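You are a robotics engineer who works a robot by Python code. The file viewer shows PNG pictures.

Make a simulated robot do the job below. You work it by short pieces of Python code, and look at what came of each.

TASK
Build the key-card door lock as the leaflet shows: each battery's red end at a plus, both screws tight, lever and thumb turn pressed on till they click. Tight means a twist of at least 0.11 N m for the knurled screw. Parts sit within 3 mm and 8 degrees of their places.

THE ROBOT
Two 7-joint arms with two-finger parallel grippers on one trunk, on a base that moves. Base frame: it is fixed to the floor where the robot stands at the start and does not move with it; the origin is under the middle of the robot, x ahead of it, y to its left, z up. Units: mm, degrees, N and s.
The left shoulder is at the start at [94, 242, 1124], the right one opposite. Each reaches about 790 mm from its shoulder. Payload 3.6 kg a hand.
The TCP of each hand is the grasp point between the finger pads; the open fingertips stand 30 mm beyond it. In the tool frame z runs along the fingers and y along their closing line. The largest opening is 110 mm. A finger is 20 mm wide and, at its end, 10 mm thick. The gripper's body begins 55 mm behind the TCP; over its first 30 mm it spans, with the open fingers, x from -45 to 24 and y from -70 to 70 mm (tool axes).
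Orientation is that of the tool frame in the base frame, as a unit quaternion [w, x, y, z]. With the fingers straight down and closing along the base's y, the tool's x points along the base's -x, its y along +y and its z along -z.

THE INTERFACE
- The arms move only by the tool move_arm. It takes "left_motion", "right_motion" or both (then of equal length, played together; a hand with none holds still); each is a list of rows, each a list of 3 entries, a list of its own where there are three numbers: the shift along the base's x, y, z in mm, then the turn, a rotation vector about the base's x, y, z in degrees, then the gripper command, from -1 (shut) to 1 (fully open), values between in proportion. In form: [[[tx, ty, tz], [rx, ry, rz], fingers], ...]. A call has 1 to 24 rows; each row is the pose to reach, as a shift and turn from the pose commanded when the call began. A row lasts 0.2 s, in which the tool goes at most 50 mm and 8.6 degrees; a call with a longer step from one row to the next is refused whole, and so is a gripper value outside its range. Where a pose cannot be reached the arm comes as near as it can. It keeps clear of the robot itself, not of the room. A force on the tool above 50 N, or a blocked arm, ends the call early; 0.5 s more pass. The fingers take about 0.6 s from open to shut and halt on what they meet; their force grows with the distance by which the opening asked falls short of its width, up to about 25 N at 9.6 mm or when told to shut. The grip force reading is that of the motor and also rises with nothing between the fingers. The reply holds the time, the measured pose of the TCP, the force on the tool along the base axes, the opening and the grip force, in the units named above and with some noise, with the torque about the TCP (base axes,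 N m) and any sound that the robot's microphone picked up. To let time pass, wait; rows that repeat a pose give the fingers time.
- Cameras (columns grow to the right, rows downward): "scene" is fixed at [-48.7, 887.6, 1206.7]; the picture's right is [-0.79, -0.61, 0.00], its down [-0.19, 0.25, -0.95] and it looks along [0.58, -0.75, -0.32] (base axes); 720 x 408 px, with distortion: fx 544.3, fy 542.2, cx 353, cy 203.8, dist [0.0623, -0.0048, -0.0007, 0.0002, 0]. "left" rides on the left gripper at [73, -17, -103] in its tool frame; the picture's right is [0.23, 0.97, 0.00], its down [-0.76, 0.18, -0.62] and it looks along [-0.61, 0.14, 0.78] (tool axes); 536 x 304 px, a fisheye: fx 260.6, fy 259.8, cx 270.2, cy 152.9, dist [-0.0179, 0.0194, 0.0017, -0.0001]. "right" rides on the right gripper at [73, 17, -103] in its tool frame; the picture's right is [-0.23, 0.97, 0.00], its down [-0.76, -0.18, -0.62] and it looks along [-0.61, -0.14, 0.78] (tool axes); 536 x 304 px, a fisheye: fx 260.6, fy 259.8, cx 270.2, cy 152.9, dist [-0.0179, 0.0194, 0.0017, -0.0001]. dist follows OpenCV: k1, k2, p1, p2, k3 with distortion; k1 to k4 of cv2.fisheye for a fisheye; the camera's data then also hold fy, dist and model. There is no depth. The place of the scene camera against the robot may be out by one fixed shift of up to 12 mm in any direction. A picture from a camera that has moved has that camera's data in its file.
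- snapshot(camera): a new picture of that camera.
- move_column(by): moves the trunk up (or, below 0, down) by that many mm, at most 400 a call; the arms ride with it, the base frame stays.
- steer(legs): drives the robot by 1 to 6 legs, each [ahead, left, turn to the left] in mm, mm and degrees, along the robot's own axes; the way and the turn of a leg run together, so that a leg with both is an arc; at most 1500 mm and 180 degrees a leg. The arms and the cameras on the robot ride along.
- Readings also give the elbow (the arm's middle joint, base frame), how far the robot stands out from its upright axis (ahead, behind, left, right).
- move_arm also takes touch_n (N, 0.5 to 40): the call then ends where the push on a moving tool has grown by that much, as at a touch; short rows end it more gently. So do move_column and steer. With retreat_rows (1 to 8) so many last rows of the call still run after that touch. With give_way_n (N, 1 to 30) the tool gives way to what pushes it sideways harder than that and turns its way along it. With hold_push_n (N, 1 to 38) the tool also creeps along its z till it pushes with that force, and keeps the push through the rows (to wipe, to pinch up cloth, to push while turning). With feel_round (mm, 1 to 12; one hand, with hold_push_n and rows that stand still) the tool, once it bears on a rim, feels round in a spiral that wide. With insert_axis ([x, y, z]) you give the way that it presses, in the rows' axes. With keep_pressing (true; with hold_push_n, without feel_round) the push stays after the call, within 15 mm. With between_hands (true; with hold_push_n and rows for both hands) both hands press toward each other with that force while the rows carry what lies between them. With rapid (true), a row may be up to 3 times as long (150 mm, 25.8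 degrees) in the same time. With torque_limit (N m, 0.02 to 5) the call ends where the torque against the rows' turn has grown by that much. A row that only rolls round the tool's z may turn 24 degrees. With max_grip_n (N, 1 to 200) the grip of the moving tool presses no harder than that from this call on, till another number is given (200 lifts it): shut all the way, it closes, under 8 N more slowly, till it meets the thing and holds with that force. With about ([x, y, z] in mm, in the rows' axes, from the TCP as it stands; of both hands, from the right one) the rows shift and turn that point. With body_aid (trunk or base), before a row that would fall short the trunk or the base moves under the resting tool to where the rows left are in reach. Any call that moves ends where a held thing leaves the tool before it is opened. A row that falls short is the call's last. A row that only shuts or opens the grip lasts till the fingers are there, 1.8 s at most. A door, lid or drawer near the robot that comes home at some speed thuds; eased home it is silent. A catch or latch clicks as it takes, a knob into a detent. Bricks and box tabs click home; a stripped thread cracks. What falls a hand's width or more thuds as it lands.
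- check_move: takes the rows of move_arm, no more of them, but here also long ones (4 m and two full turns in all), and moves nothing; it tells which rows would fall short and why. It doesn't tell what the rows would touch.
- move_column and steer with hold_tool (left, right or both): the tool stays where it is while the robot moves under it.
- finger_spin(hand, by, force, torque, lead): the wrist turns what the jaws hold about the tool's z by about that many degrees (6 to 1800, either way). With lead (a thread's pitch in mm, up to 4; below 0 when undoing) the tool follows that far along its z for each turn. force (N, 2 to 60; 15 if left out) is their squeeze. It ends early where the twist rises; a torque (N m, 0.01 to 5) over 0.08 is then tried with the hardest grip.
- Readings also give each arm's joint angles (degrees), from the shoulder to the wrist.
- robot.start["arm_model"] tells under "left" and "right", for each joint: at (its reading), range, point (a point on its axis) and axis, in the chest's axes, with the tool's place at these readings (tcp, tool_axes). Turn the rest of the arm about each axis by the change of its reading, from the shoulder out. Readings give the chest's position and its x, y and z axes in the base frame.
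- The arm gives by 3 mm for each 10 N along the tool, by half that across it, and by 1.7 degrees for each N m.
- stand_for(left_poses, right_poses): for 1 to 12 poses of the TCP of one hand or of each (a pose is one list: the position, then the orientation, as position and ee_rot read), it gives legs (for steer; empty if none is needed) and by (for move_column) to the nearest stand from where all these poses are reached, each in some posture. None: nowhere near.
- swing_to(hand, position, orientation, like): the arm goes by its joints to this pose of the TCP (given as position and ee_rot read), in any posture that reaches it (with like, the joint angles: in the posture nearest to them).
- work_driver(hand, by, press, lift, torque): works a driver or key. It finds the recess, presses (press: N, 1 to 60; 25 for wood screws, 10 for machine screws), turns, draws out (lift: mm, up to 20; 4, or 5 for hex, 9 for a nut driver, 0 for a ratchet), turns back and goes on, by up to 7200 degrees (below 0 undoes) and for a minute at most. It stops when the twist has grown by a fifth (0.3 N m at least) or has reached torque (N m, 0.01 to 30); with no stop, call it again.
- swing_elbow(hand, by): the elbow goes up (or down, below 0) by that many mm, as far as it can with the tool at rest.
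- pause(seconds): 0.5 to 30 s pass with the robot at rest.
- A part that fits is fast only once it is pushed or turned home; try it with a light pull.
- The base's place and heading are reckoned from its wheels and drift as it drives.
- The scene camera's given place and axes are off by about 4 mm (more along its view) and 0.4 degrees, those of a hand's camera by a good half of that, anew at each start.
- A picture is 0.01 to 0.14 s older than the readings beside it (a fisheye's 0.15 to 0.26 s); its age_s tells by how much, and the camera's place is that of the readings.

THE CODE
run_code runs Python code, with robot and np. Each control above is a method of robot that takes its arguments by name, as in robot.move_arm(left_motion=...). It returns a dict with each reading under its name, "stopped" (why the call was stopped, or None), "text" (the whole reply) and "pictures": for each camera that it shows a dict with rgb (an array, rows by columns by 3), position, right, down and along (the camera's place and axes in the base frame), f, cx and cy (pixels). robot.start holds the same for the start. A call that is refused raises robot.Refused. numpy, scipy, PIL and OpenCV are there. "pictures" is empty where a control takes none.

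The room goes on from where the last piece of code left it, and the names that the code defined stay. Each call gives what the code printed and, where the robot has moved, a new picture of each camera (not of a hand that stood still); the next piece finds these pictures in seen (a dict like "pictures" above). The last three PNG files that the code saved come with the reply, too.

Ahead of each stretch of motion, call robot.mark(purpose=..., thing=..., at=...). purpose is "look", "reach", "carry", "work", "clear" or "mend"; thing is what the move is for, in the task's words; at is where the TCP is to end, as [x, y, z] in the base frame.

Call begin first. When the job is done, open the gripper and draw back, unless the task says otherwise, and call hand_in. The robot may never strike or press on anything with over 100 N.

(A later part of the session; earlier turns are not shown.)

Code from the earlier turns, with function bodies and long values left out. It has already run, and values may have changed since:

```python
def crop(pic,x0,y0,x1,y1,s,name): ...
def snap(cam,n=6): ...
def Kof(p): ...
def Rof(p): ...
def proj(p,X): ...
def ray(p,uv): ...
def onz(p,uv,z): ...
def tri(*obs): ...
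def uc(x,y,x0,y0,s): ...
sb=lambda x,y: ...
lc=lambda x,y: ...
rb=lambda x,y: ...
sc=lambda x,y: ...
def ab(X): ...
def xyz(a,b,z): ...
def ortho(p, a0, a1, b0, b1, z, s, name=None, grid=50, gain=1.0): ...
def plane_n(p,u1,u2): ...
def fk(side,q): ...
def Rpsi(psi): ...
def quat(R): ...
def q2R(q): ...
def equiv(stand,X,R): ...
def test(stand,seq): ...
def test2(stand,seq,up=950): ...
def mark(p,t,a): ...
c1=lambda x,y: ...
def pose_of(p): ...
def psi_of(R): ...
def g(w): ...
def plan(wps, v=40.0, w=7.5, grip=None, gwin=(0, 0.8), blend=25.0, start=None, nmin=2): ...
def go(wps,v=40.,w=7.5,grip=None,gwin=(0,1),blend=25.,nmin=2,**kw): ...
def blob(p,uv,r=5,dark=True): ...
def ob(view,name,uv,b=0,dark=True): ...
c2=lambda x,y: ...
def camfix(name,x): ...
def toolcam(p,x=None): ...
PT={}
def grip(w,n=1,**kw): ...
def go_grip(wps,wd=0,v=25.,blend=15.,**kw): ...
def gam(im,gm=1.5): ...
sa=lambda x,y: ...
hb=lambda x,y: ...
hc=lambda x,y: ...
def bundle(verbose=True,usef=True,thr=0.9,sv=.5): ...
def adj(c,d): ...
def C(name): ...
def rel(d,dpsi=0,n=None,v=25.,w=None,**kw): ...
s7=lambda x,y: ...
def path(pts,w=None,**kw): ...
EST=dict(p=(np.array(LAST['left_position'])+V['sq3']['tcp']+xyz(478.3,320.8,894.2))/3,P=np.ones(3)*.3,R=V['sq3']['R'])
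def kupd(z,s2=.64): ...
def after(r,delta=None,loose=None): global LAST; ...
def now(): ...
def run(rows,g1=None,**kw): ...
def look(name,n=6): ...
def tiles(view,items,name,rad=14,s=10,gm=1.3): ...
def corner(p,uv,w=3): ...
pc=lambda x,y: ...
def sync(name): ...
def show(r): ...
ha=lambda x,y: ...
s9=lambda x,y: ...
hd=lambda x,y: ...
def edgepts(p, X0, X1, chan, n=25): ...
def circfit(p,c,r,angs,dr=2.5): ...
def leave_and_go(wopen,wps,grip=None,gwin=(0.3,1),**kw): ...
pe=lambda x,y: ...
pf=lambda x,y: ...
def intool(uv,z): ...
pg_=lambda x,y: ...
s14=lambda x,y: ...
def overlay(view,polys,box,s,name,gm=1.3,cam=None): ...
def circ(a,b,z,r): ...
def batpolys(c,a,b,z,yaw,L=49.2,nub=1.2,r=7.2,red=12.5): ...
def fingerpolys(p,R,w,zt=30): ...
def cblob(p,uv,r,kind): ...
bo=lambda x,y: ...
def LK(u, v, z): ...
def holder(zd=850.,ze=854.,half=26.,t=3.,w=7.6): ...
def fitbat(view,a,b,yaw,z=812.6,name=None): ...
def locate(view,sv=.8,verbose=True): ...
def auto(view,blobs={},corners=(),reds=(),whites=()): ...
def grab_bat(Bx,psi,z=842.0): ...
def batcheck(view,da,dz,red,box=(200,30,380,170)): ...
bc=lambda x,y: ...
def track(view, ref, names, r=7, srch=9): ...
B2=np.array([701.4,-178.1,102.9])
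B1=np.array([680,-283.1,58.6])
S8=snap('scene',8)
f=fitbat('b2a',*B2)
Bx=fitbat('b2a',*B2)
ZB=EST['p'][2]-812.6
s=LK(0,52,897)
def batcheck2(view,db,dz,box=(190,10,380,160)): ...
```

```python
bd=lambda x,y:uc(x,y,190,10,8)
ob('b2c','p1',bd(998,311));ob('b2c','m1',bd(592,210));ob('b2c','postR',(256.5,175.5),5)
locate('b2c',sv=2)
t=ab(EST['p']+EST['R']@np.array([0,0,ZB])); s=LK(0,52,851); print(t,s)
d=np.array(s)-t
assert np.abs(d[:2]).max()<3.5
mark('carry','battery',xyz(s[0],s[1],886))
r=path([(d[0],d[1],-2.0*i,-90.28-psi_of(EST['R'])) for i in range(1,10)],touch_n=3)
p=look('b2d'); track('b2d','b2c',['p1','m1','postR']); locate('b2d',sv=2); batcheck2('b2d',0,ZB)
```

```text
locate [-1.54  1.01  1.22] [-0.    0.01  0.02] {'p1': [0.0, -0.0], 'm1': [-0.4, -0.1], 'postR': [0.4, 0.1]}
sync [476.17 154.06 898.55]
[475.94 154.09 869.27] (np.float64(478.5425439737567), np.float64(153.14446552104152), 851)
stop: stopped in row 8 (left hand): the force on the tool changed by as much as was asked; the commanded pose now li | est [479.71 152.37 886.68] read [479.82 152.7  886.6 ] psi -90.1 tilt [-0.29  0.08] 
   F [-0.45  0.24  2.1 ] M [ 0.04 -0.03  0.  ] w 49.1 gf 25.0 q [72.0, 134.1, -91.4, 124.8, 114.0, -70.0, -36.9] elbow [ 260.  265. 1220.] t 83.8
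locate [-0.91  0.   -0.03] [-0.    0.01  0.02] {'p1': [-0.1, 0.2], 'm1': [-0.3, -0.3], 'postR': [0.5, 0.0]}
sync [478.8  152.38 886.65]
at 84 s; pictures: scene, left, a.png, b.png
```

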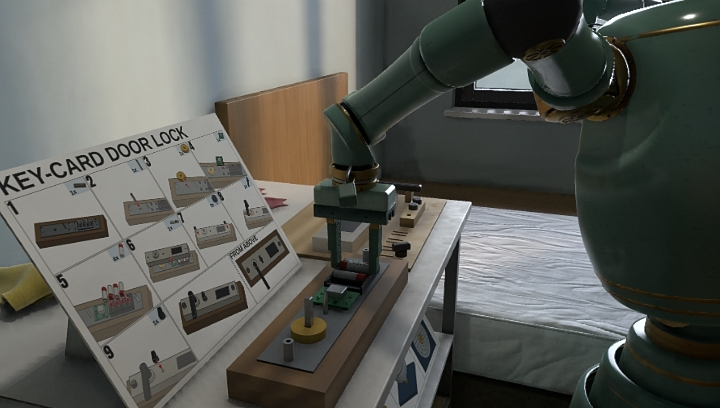

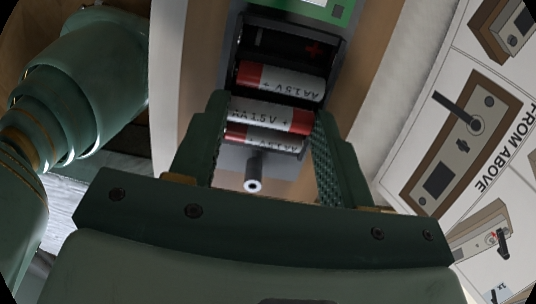

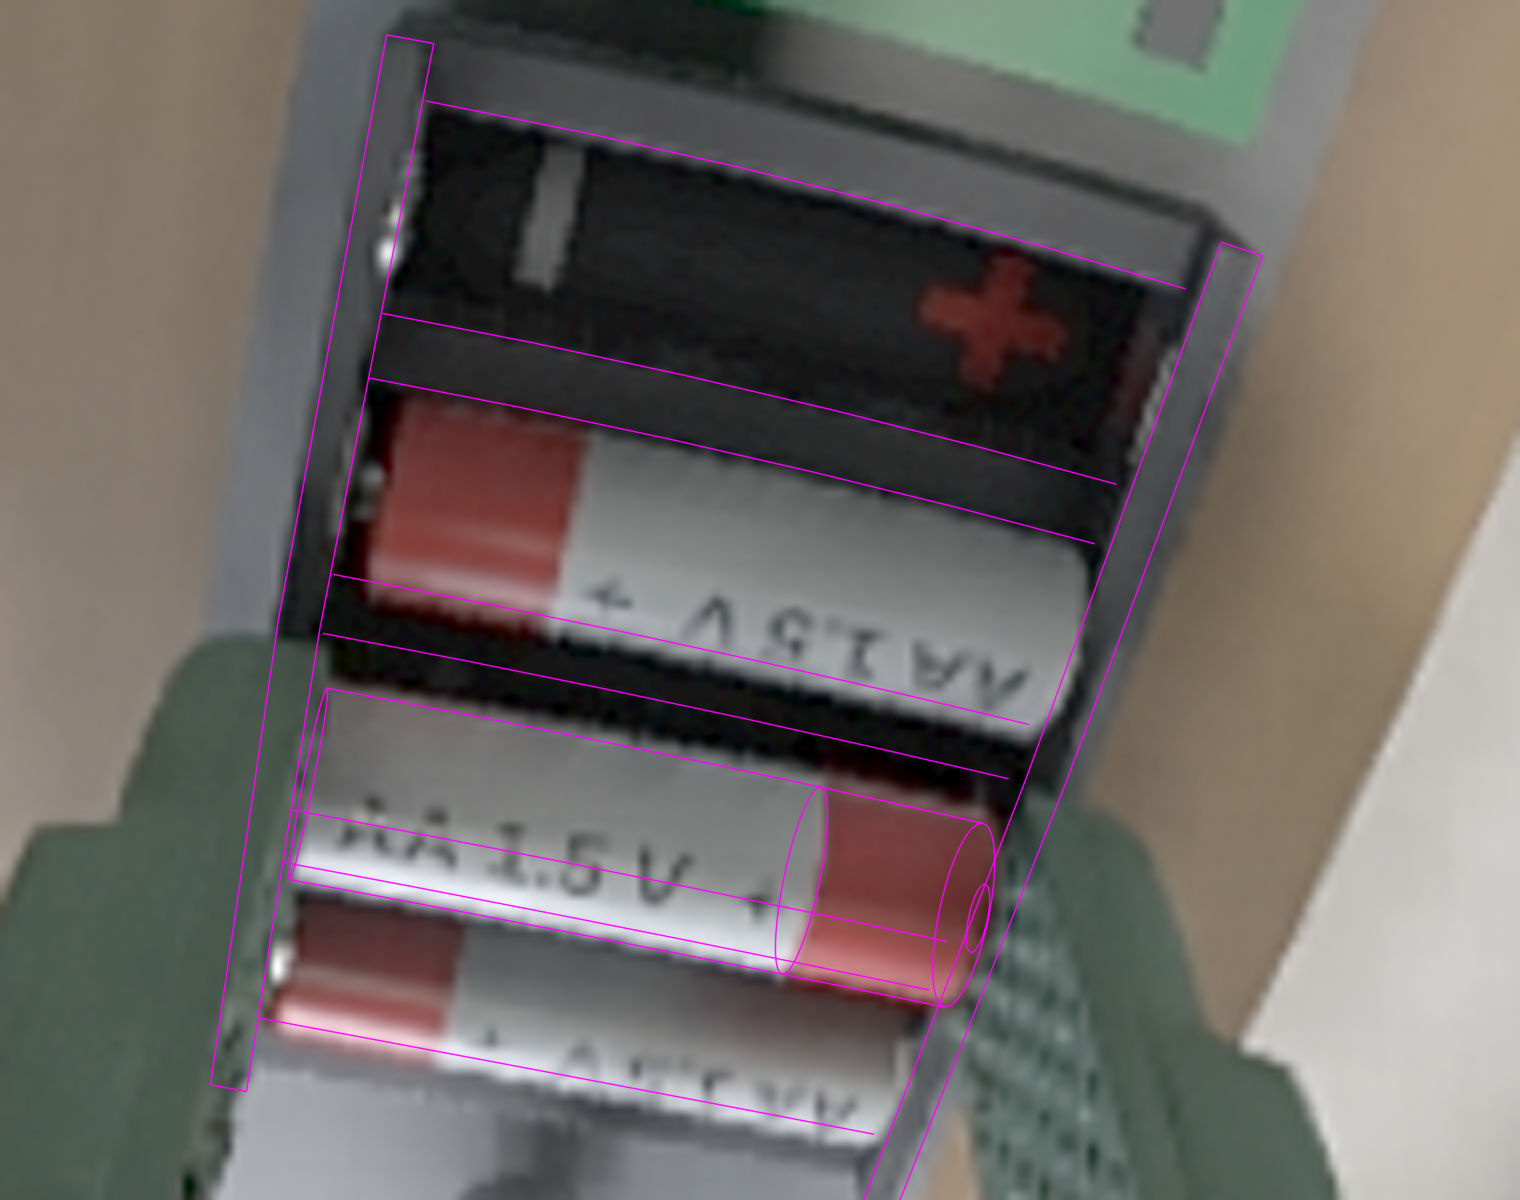

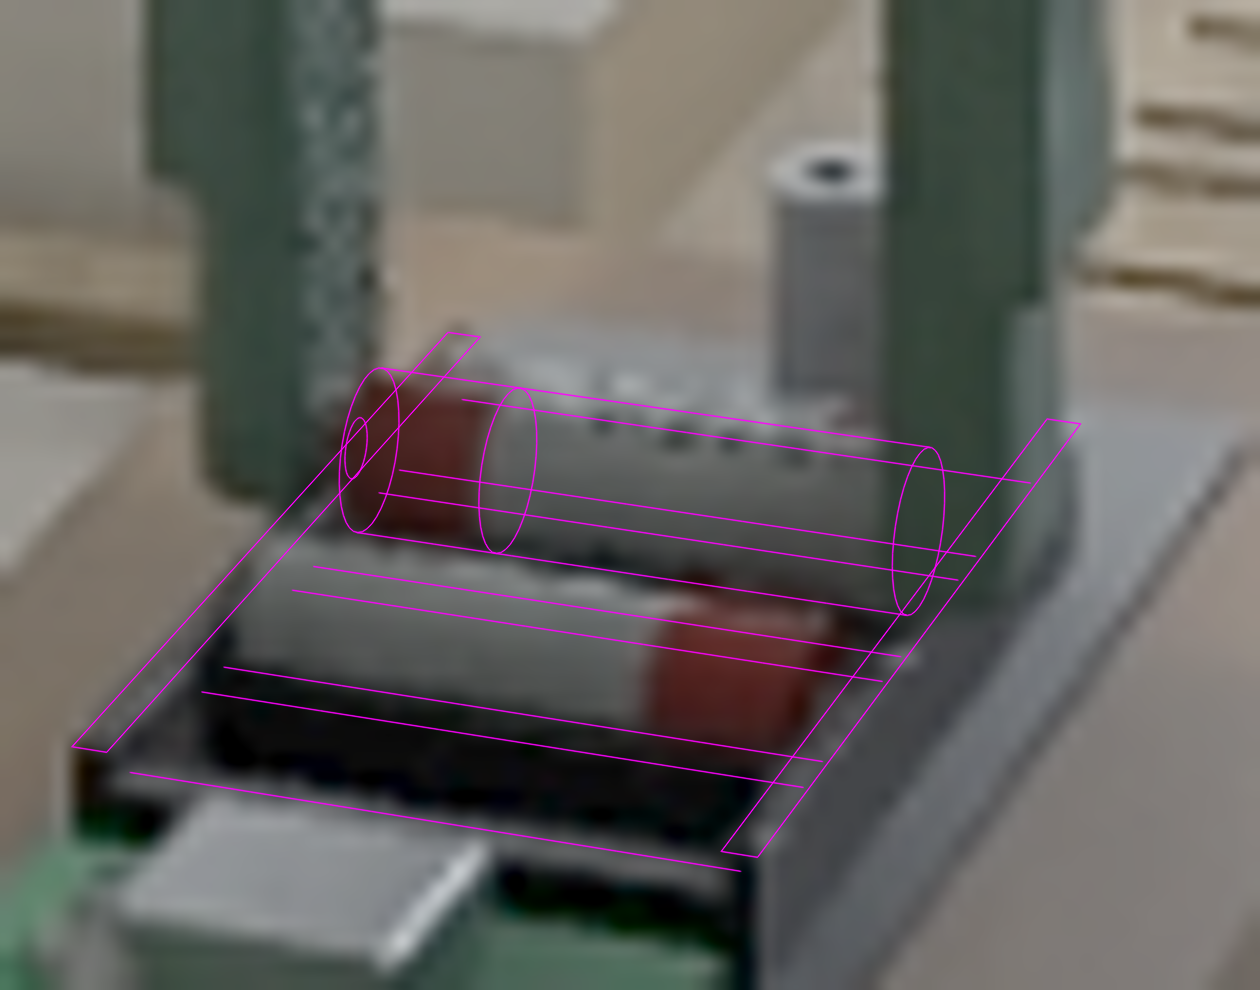

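```python
mark('clear','battery',xyz(478.4,152.6,887))
d=[float(x) for x in xyz(-.6,.3,.6)]
r=run([[d,[0,0,0],-1],[d,[0,0,0],g(57)]])
p=look('b2e'); overlay('b2e',[],(190,10,380,160),6,'a.png',gm=1.8)
def slots(n): return sum([batpolys(C('S'),*LK(0,v,851),y,r=7,L=48.8) for v,y in ((32,179.7),(72,179.7),(52,-.3),(92,-.3))[:n]],[])
S8=snap('scene',8);overlay(S8,slots(3),(320,240,390,298),14,'b.png',cam=C('S'),gm=1.8)
```

```text
stop:  | est [478.24 152.65 886.93] read [478.39 153.15 886.1 ] psi -90.1 tilt [-0.3  0.1] 
   F [-0.74  0.97  0.6 ] M [-0.01  0.01 -0.01] w 57.1 gf 0.1 q [72.0, 134.4, -91.6, 125.0, 113.9, -69.9, -37.0] elbow [ 258.  268. 1221.] t 84.4
at 84 s; pictures: scene, left, a.png, b.png
```

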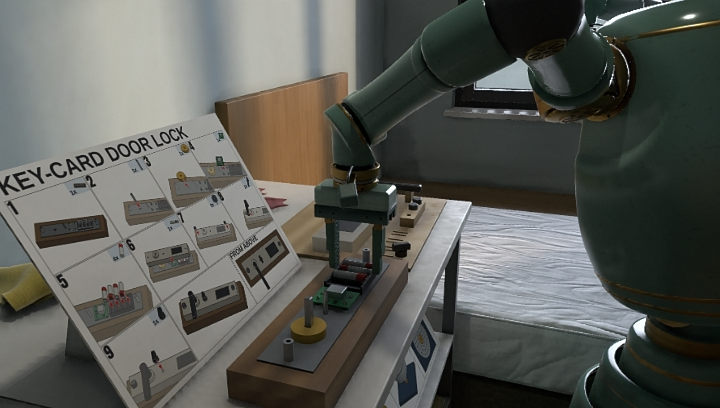

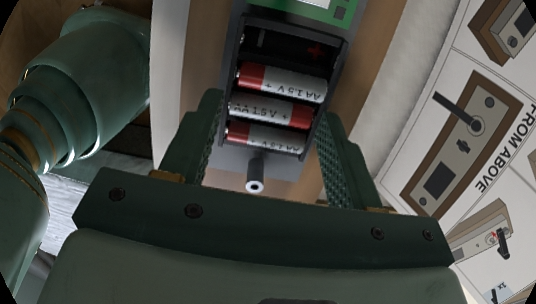

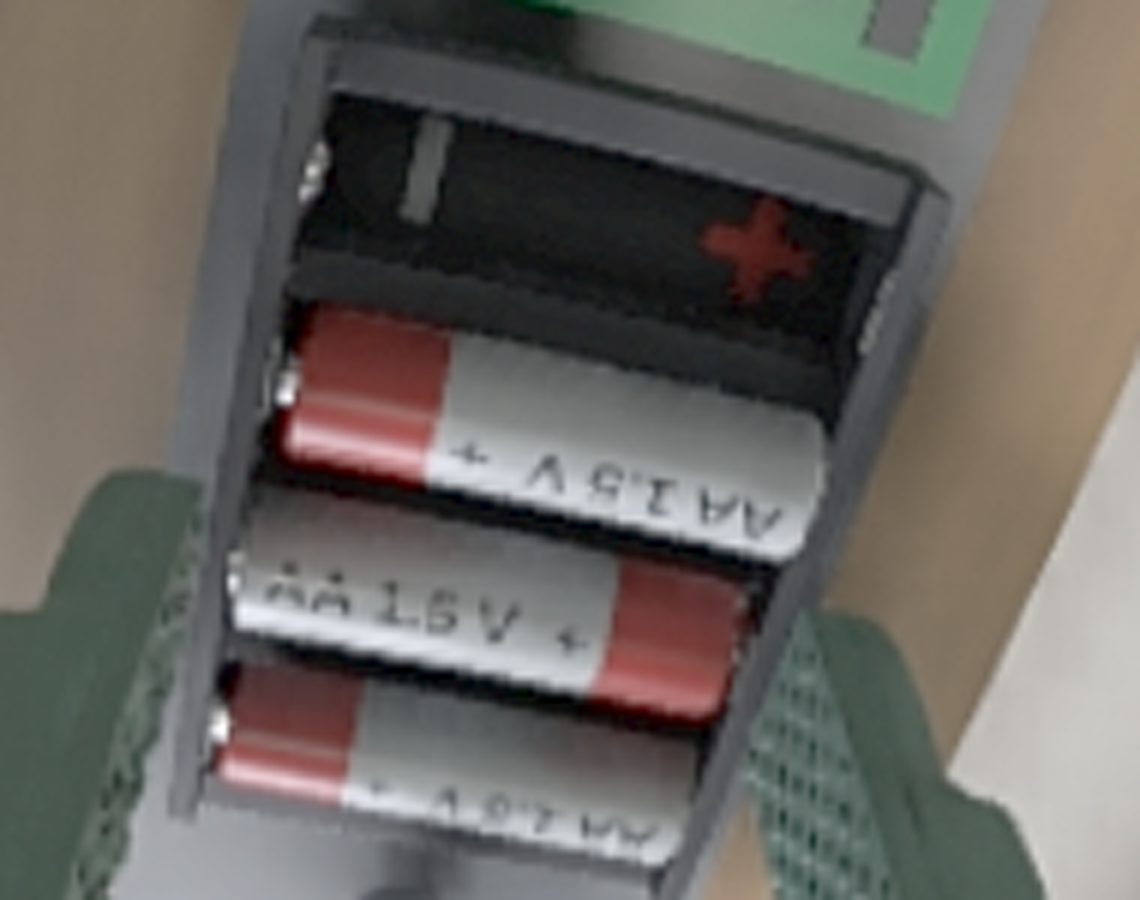

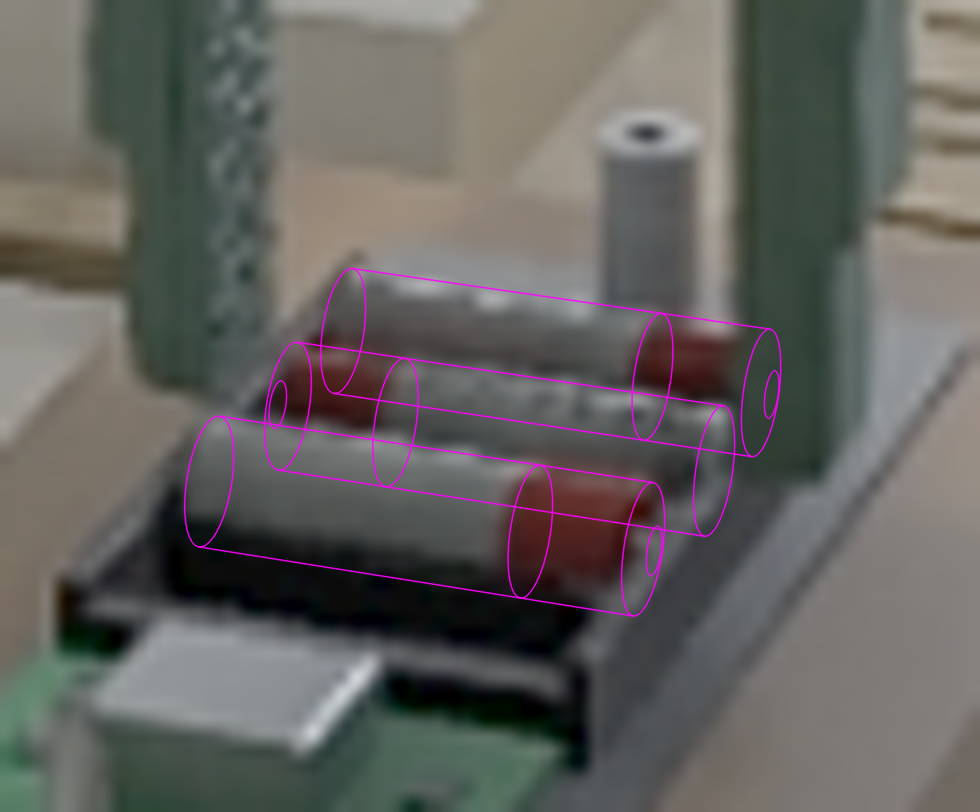

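```python
mark('reach','battery',xyz(B1[0],B1[1],870))
r=go([(478.3,152.7,945,-90),(B1[0],B1[1],935,B1[2]-90),(B1[0],B1[1],870,B1[2]-90)],blend=35,grip=62,gwin=(.3,1))
p=look('b1a'); print(fitbat('b1a',*B1,name='a.png'))
crop(gam(p['rgb'],1.5),0,0,536,200,3,'b.png')
```

```text
stop:  | est [ 679.5  -283.42  869.84] read [ 678.7  -283.43  869.5 ] psi -31.7 tilt [ 0.27 -0.03] 
   F [-0.64  0.3   0.1 ] M [-0.    0.02 -0.03] w 62.3 gf 0.0 q [69.8, 37.3, -37.0, 63.6, 99.7, -131.1, 70.2] elbow [ 493.  -69. 1006.] t 88.2
[ 680.81 -282.53   57.87]
at 88 s; pictures: scene, left, a.png, b.png
```

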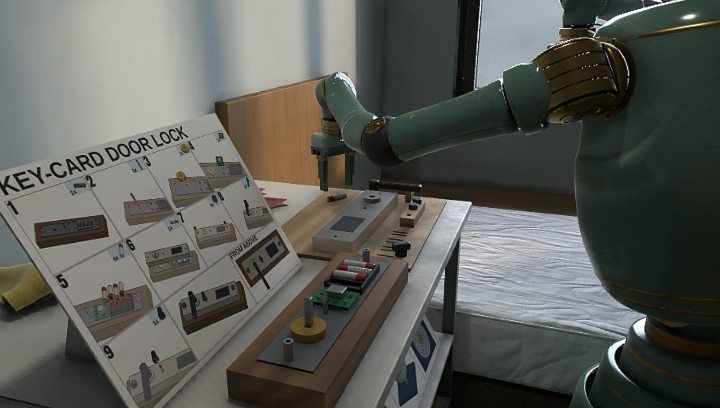

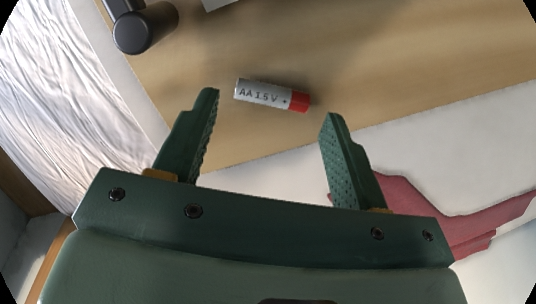

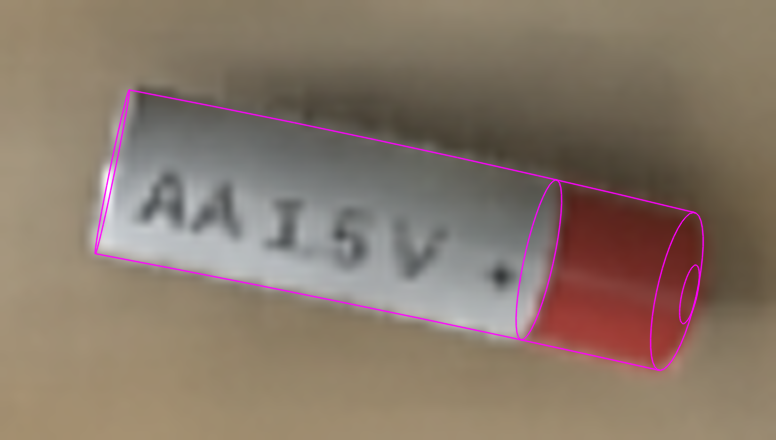

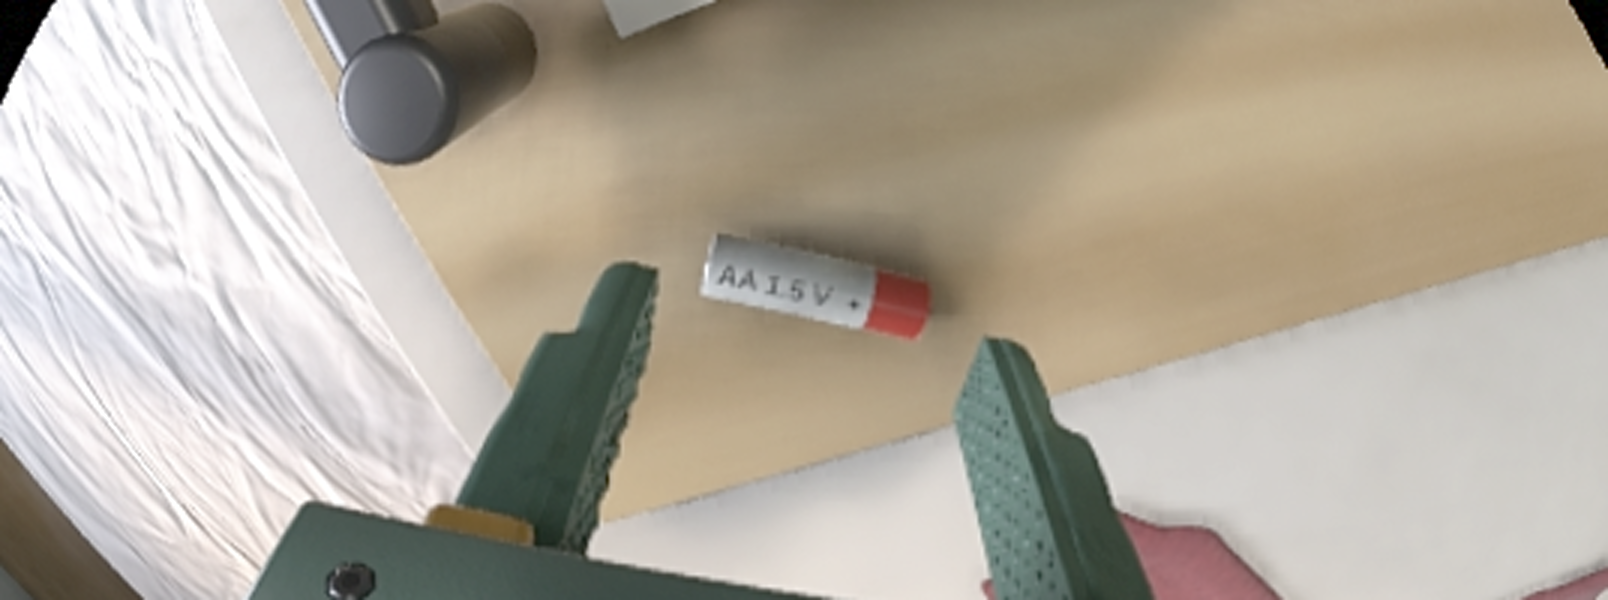

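```python
Bx=np.array([680.8,-282.5,58.0])
r=grab_bat(Bx,Bx[2]-90,z=841.5)
assert 47.5<r['left_grip_width']<51
ZB=EST['p'][2]-812.6
look('b1b',3)
s=LK(0,92,898)
mark('carry','battery',xyz(*s))
r=go([(Bx[0],Bx[1],940,-32),(s[0],s[1],945,-90.28),(s[0],s[1],898,-90.28)],blend=35)
p=look('b1c'); batcheck2('b1c',0,ZB,box=(190,20,380,200))
```

```text
stop:  | est [ 681.1  -282.    841.62] read [ 681.17 -281.9   841.4 ] psi -31.8 tilt [-0.37 -0.02] 
   F [-0.32  0.31  0.  ] M [ 0.03  0.   -0.01] w 49.2 gf 24.4 q [67.7, 36.3, -36.5, 60.9, 95.2, -125.8, 65.2] elbow [488. -70. 998.] t 90.7
stop:  | est [478.33 193.4  897.94] read [477.47 193.36 897.6 ] psi -90.4 tilt [0.22 0.03] 
   F [0.72 0.3  0.  ] M [0.   0.04 0.03] w 49.2 gf 25.0 q [73.3, 138.6, -92.6, 119.9, 118.5, -71.2, -47.4] elbow [ 230.  270. 1226.] t 94.8
at 95 s; pictures: scene, left, a.png, b.png
```

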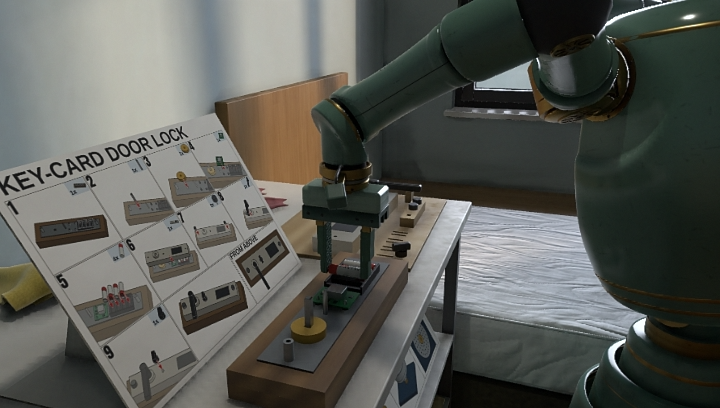

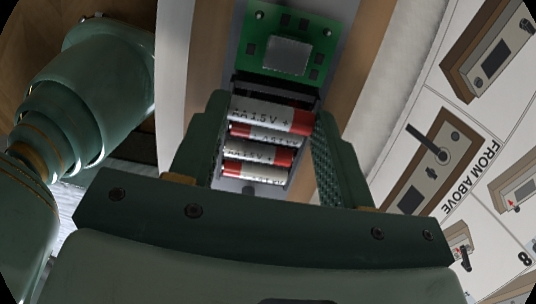

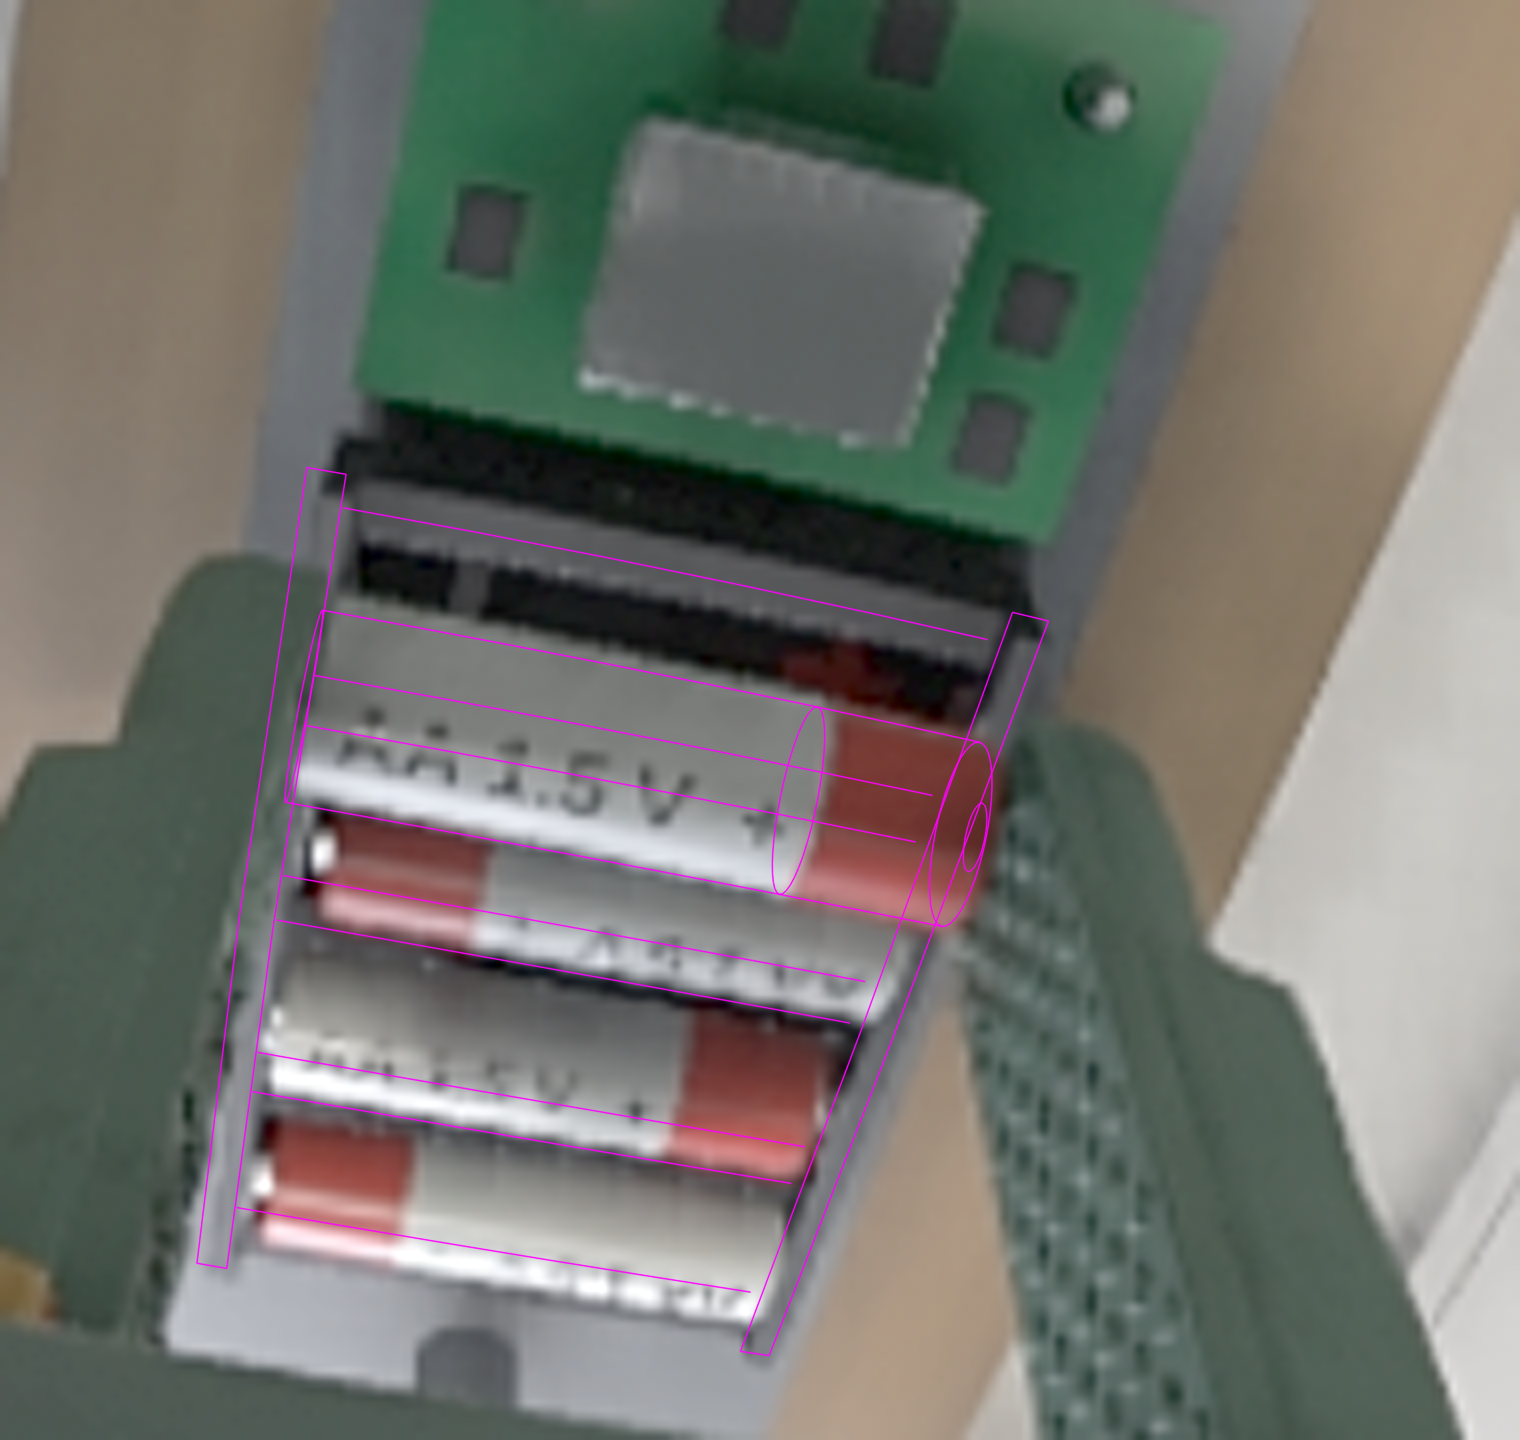

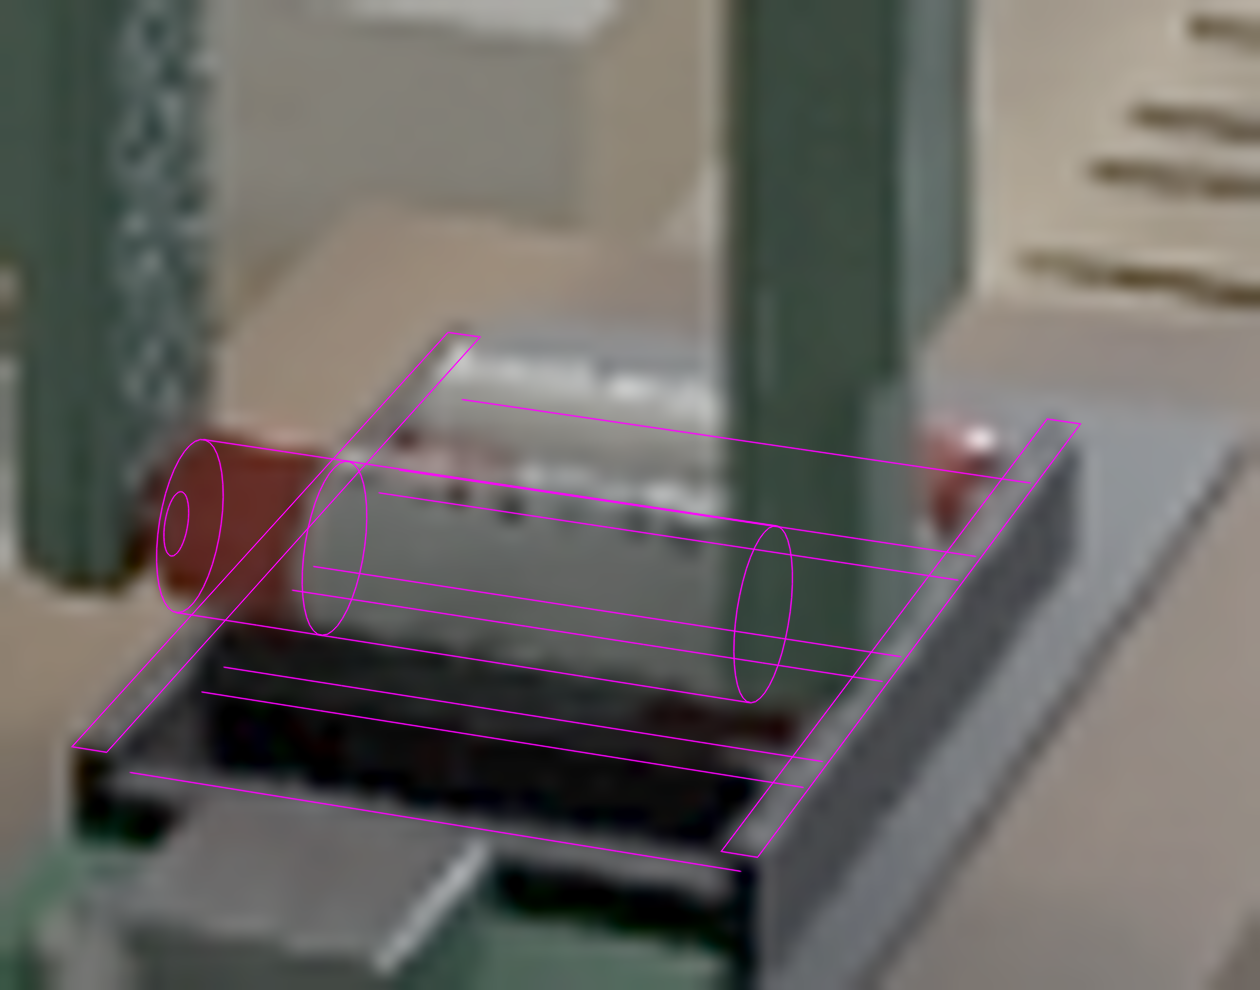

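```python
EST['p']+=xyz(-.6,1.7,0)
mark('carry','battery',xyz(478.2,193,886.5))
r=path([(0.0,-2.0,-2.0*i) for i in range(1,10)],touch_n=3)
p=look('b1d'); batcheck2('b1d',0,ZB,box=(190,20,380,200))
```

```text
stop: stopped in row 8 (left hand): the force on the tool changed by as much as was asked; the commanded pose now li | est [478.49 191.89 885.86] read [477.82 191.47 885.9 ] psi -90.4 tilt [0.2  0.07] 
   F [0.13 0.07 0.  ] M [0.01 0.03 0.01] w 49.2 gf 24.5 q [73.5, 137.4, -94.4, 120.1, 116.2, -69.2, -46.6] elbow [ 237.  270. 1221.] t 96.9
at 97 s; pictures: scene, left, a.png, b.png
```

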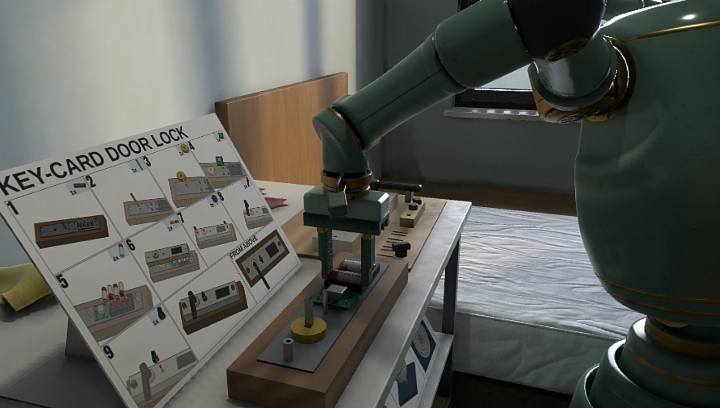

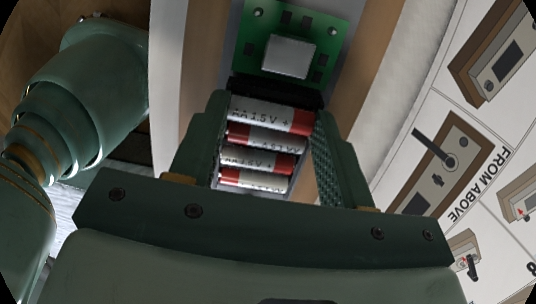

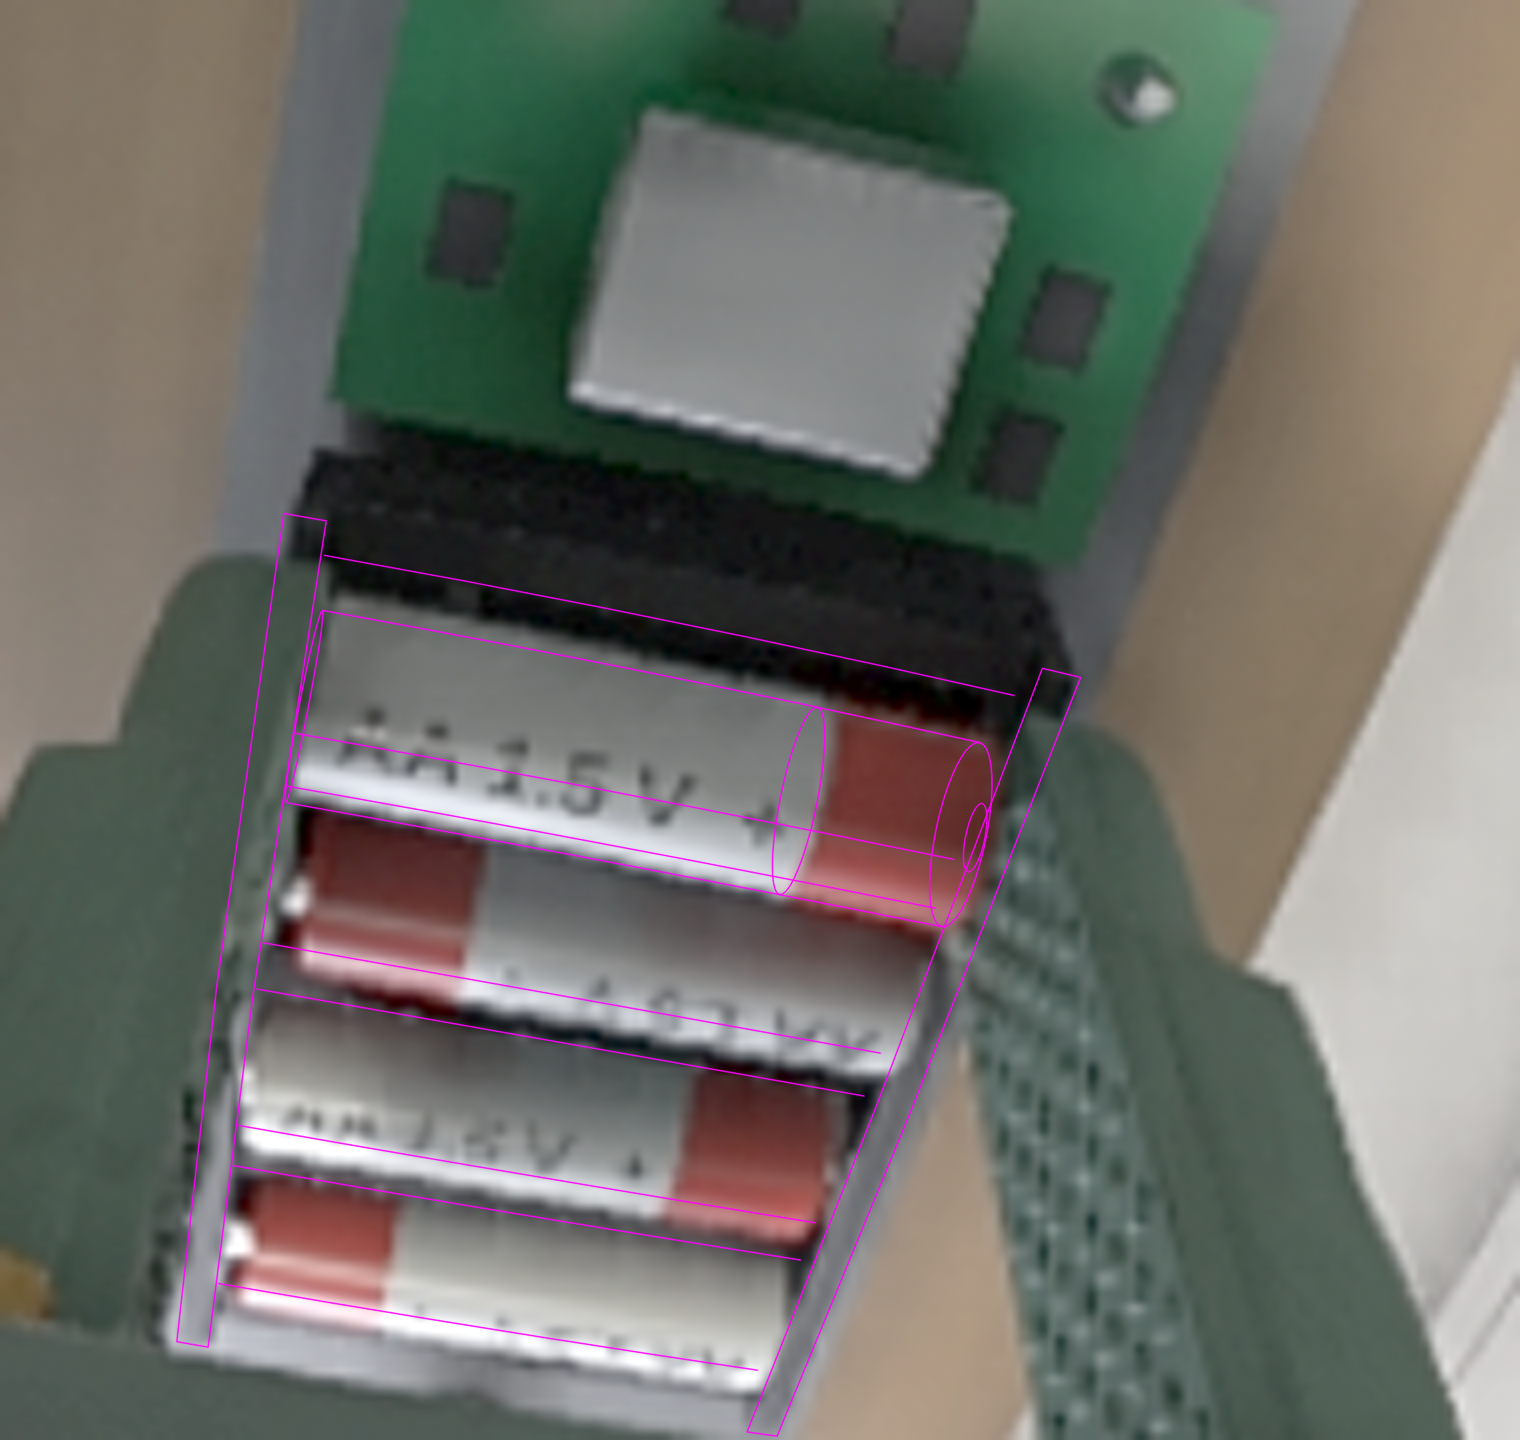

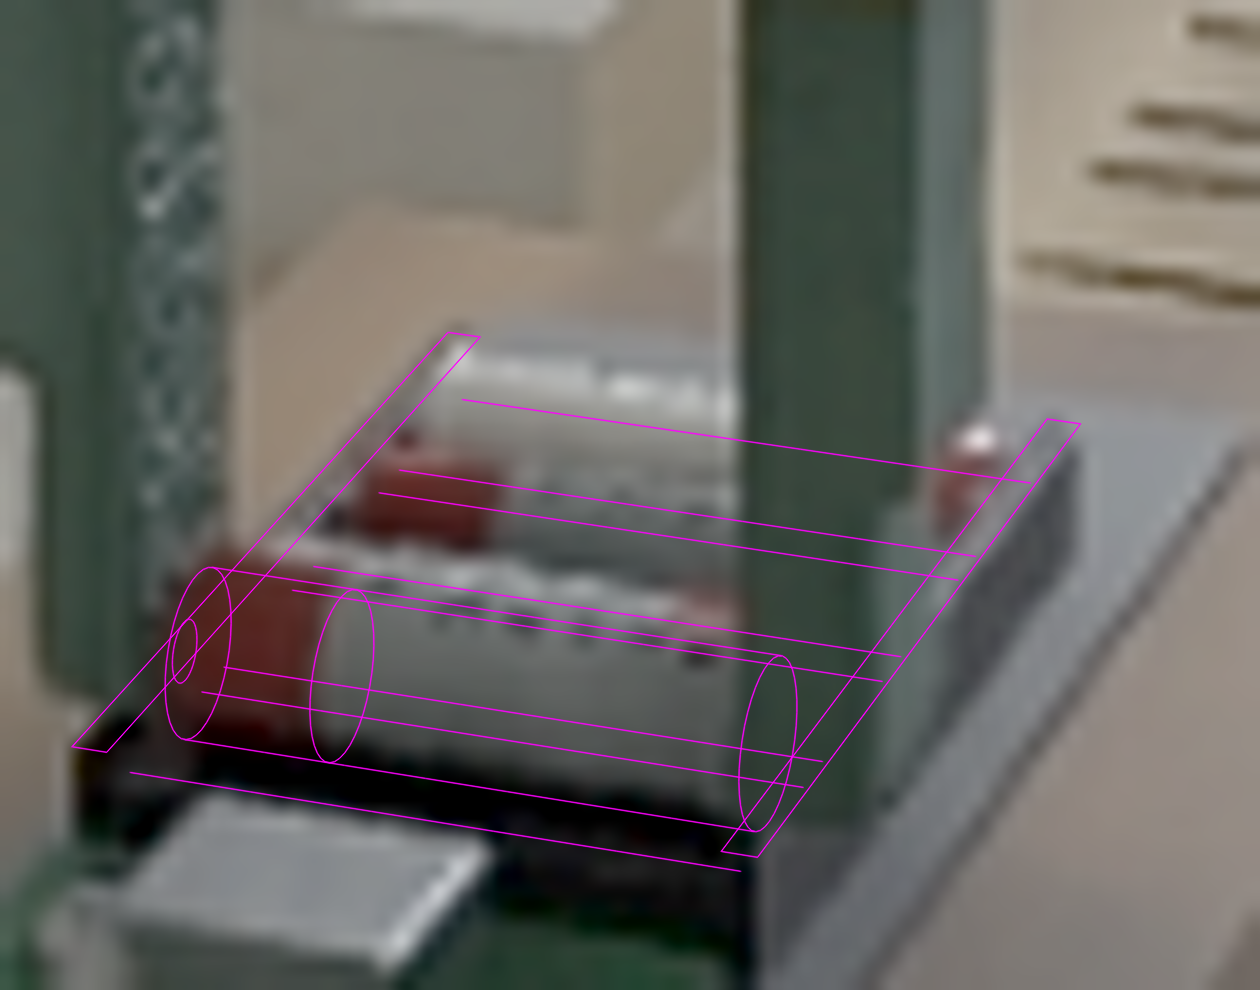

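```python
mark('clear','battery',xyz(478,192.3,886.5))
d=[float(x) for x in xyz(-.6,.4,.5)]
r=run([[d,[0,0,0],-1],[d,[0,0,0],g(57)]])
p=look('b1e'); overlay('b1e',[],(190,0,380,200),6,'a.png',gm=1.8)
S8=snap('scene',8);overlay(S8,slots(4),(320,240,390,298),14,'b.png',cam=C('S'),gm=1.8)
for n in ('H1','H2','H3','rose','cNR','cFR','postL','postR','sq','pin'): print(n,ab(PT[n]))
```

```text
stop:  | est [477.57 192.16 887.  ] read [477.42 192.54 887.3 ] psi -90.5 tilt [0.18 0.  ] 
   F [-0.07  0.44  0.1 ] M [0.03 0.01 0.  ] w 57.0 gf 0.0 q [73.5, 137.5, -94.4, 120.0, 116.4, -69.3, -46.9] elbow [ 236.  268. 1220.] t 97.6
H1 [572.56  -2.56 835.26]
H2 [ 572.57 -171.21  835.4 ]
H3 [ 572.72 -279.26  834.79]
rose [ 572.91 -223.81  844.6 ]
cNR [ 534.5  -295.15  833.27]
cFR [ 612.13 -295.48  834.12]
postL [479.65 376.23 865.69]
postR [478.28 101.15 865.17]
sq [479.39 320.52 841.56]
pin [478.72 268.86 876.96]
at 98 s; pictures: scene, left, a.png, b.png
```

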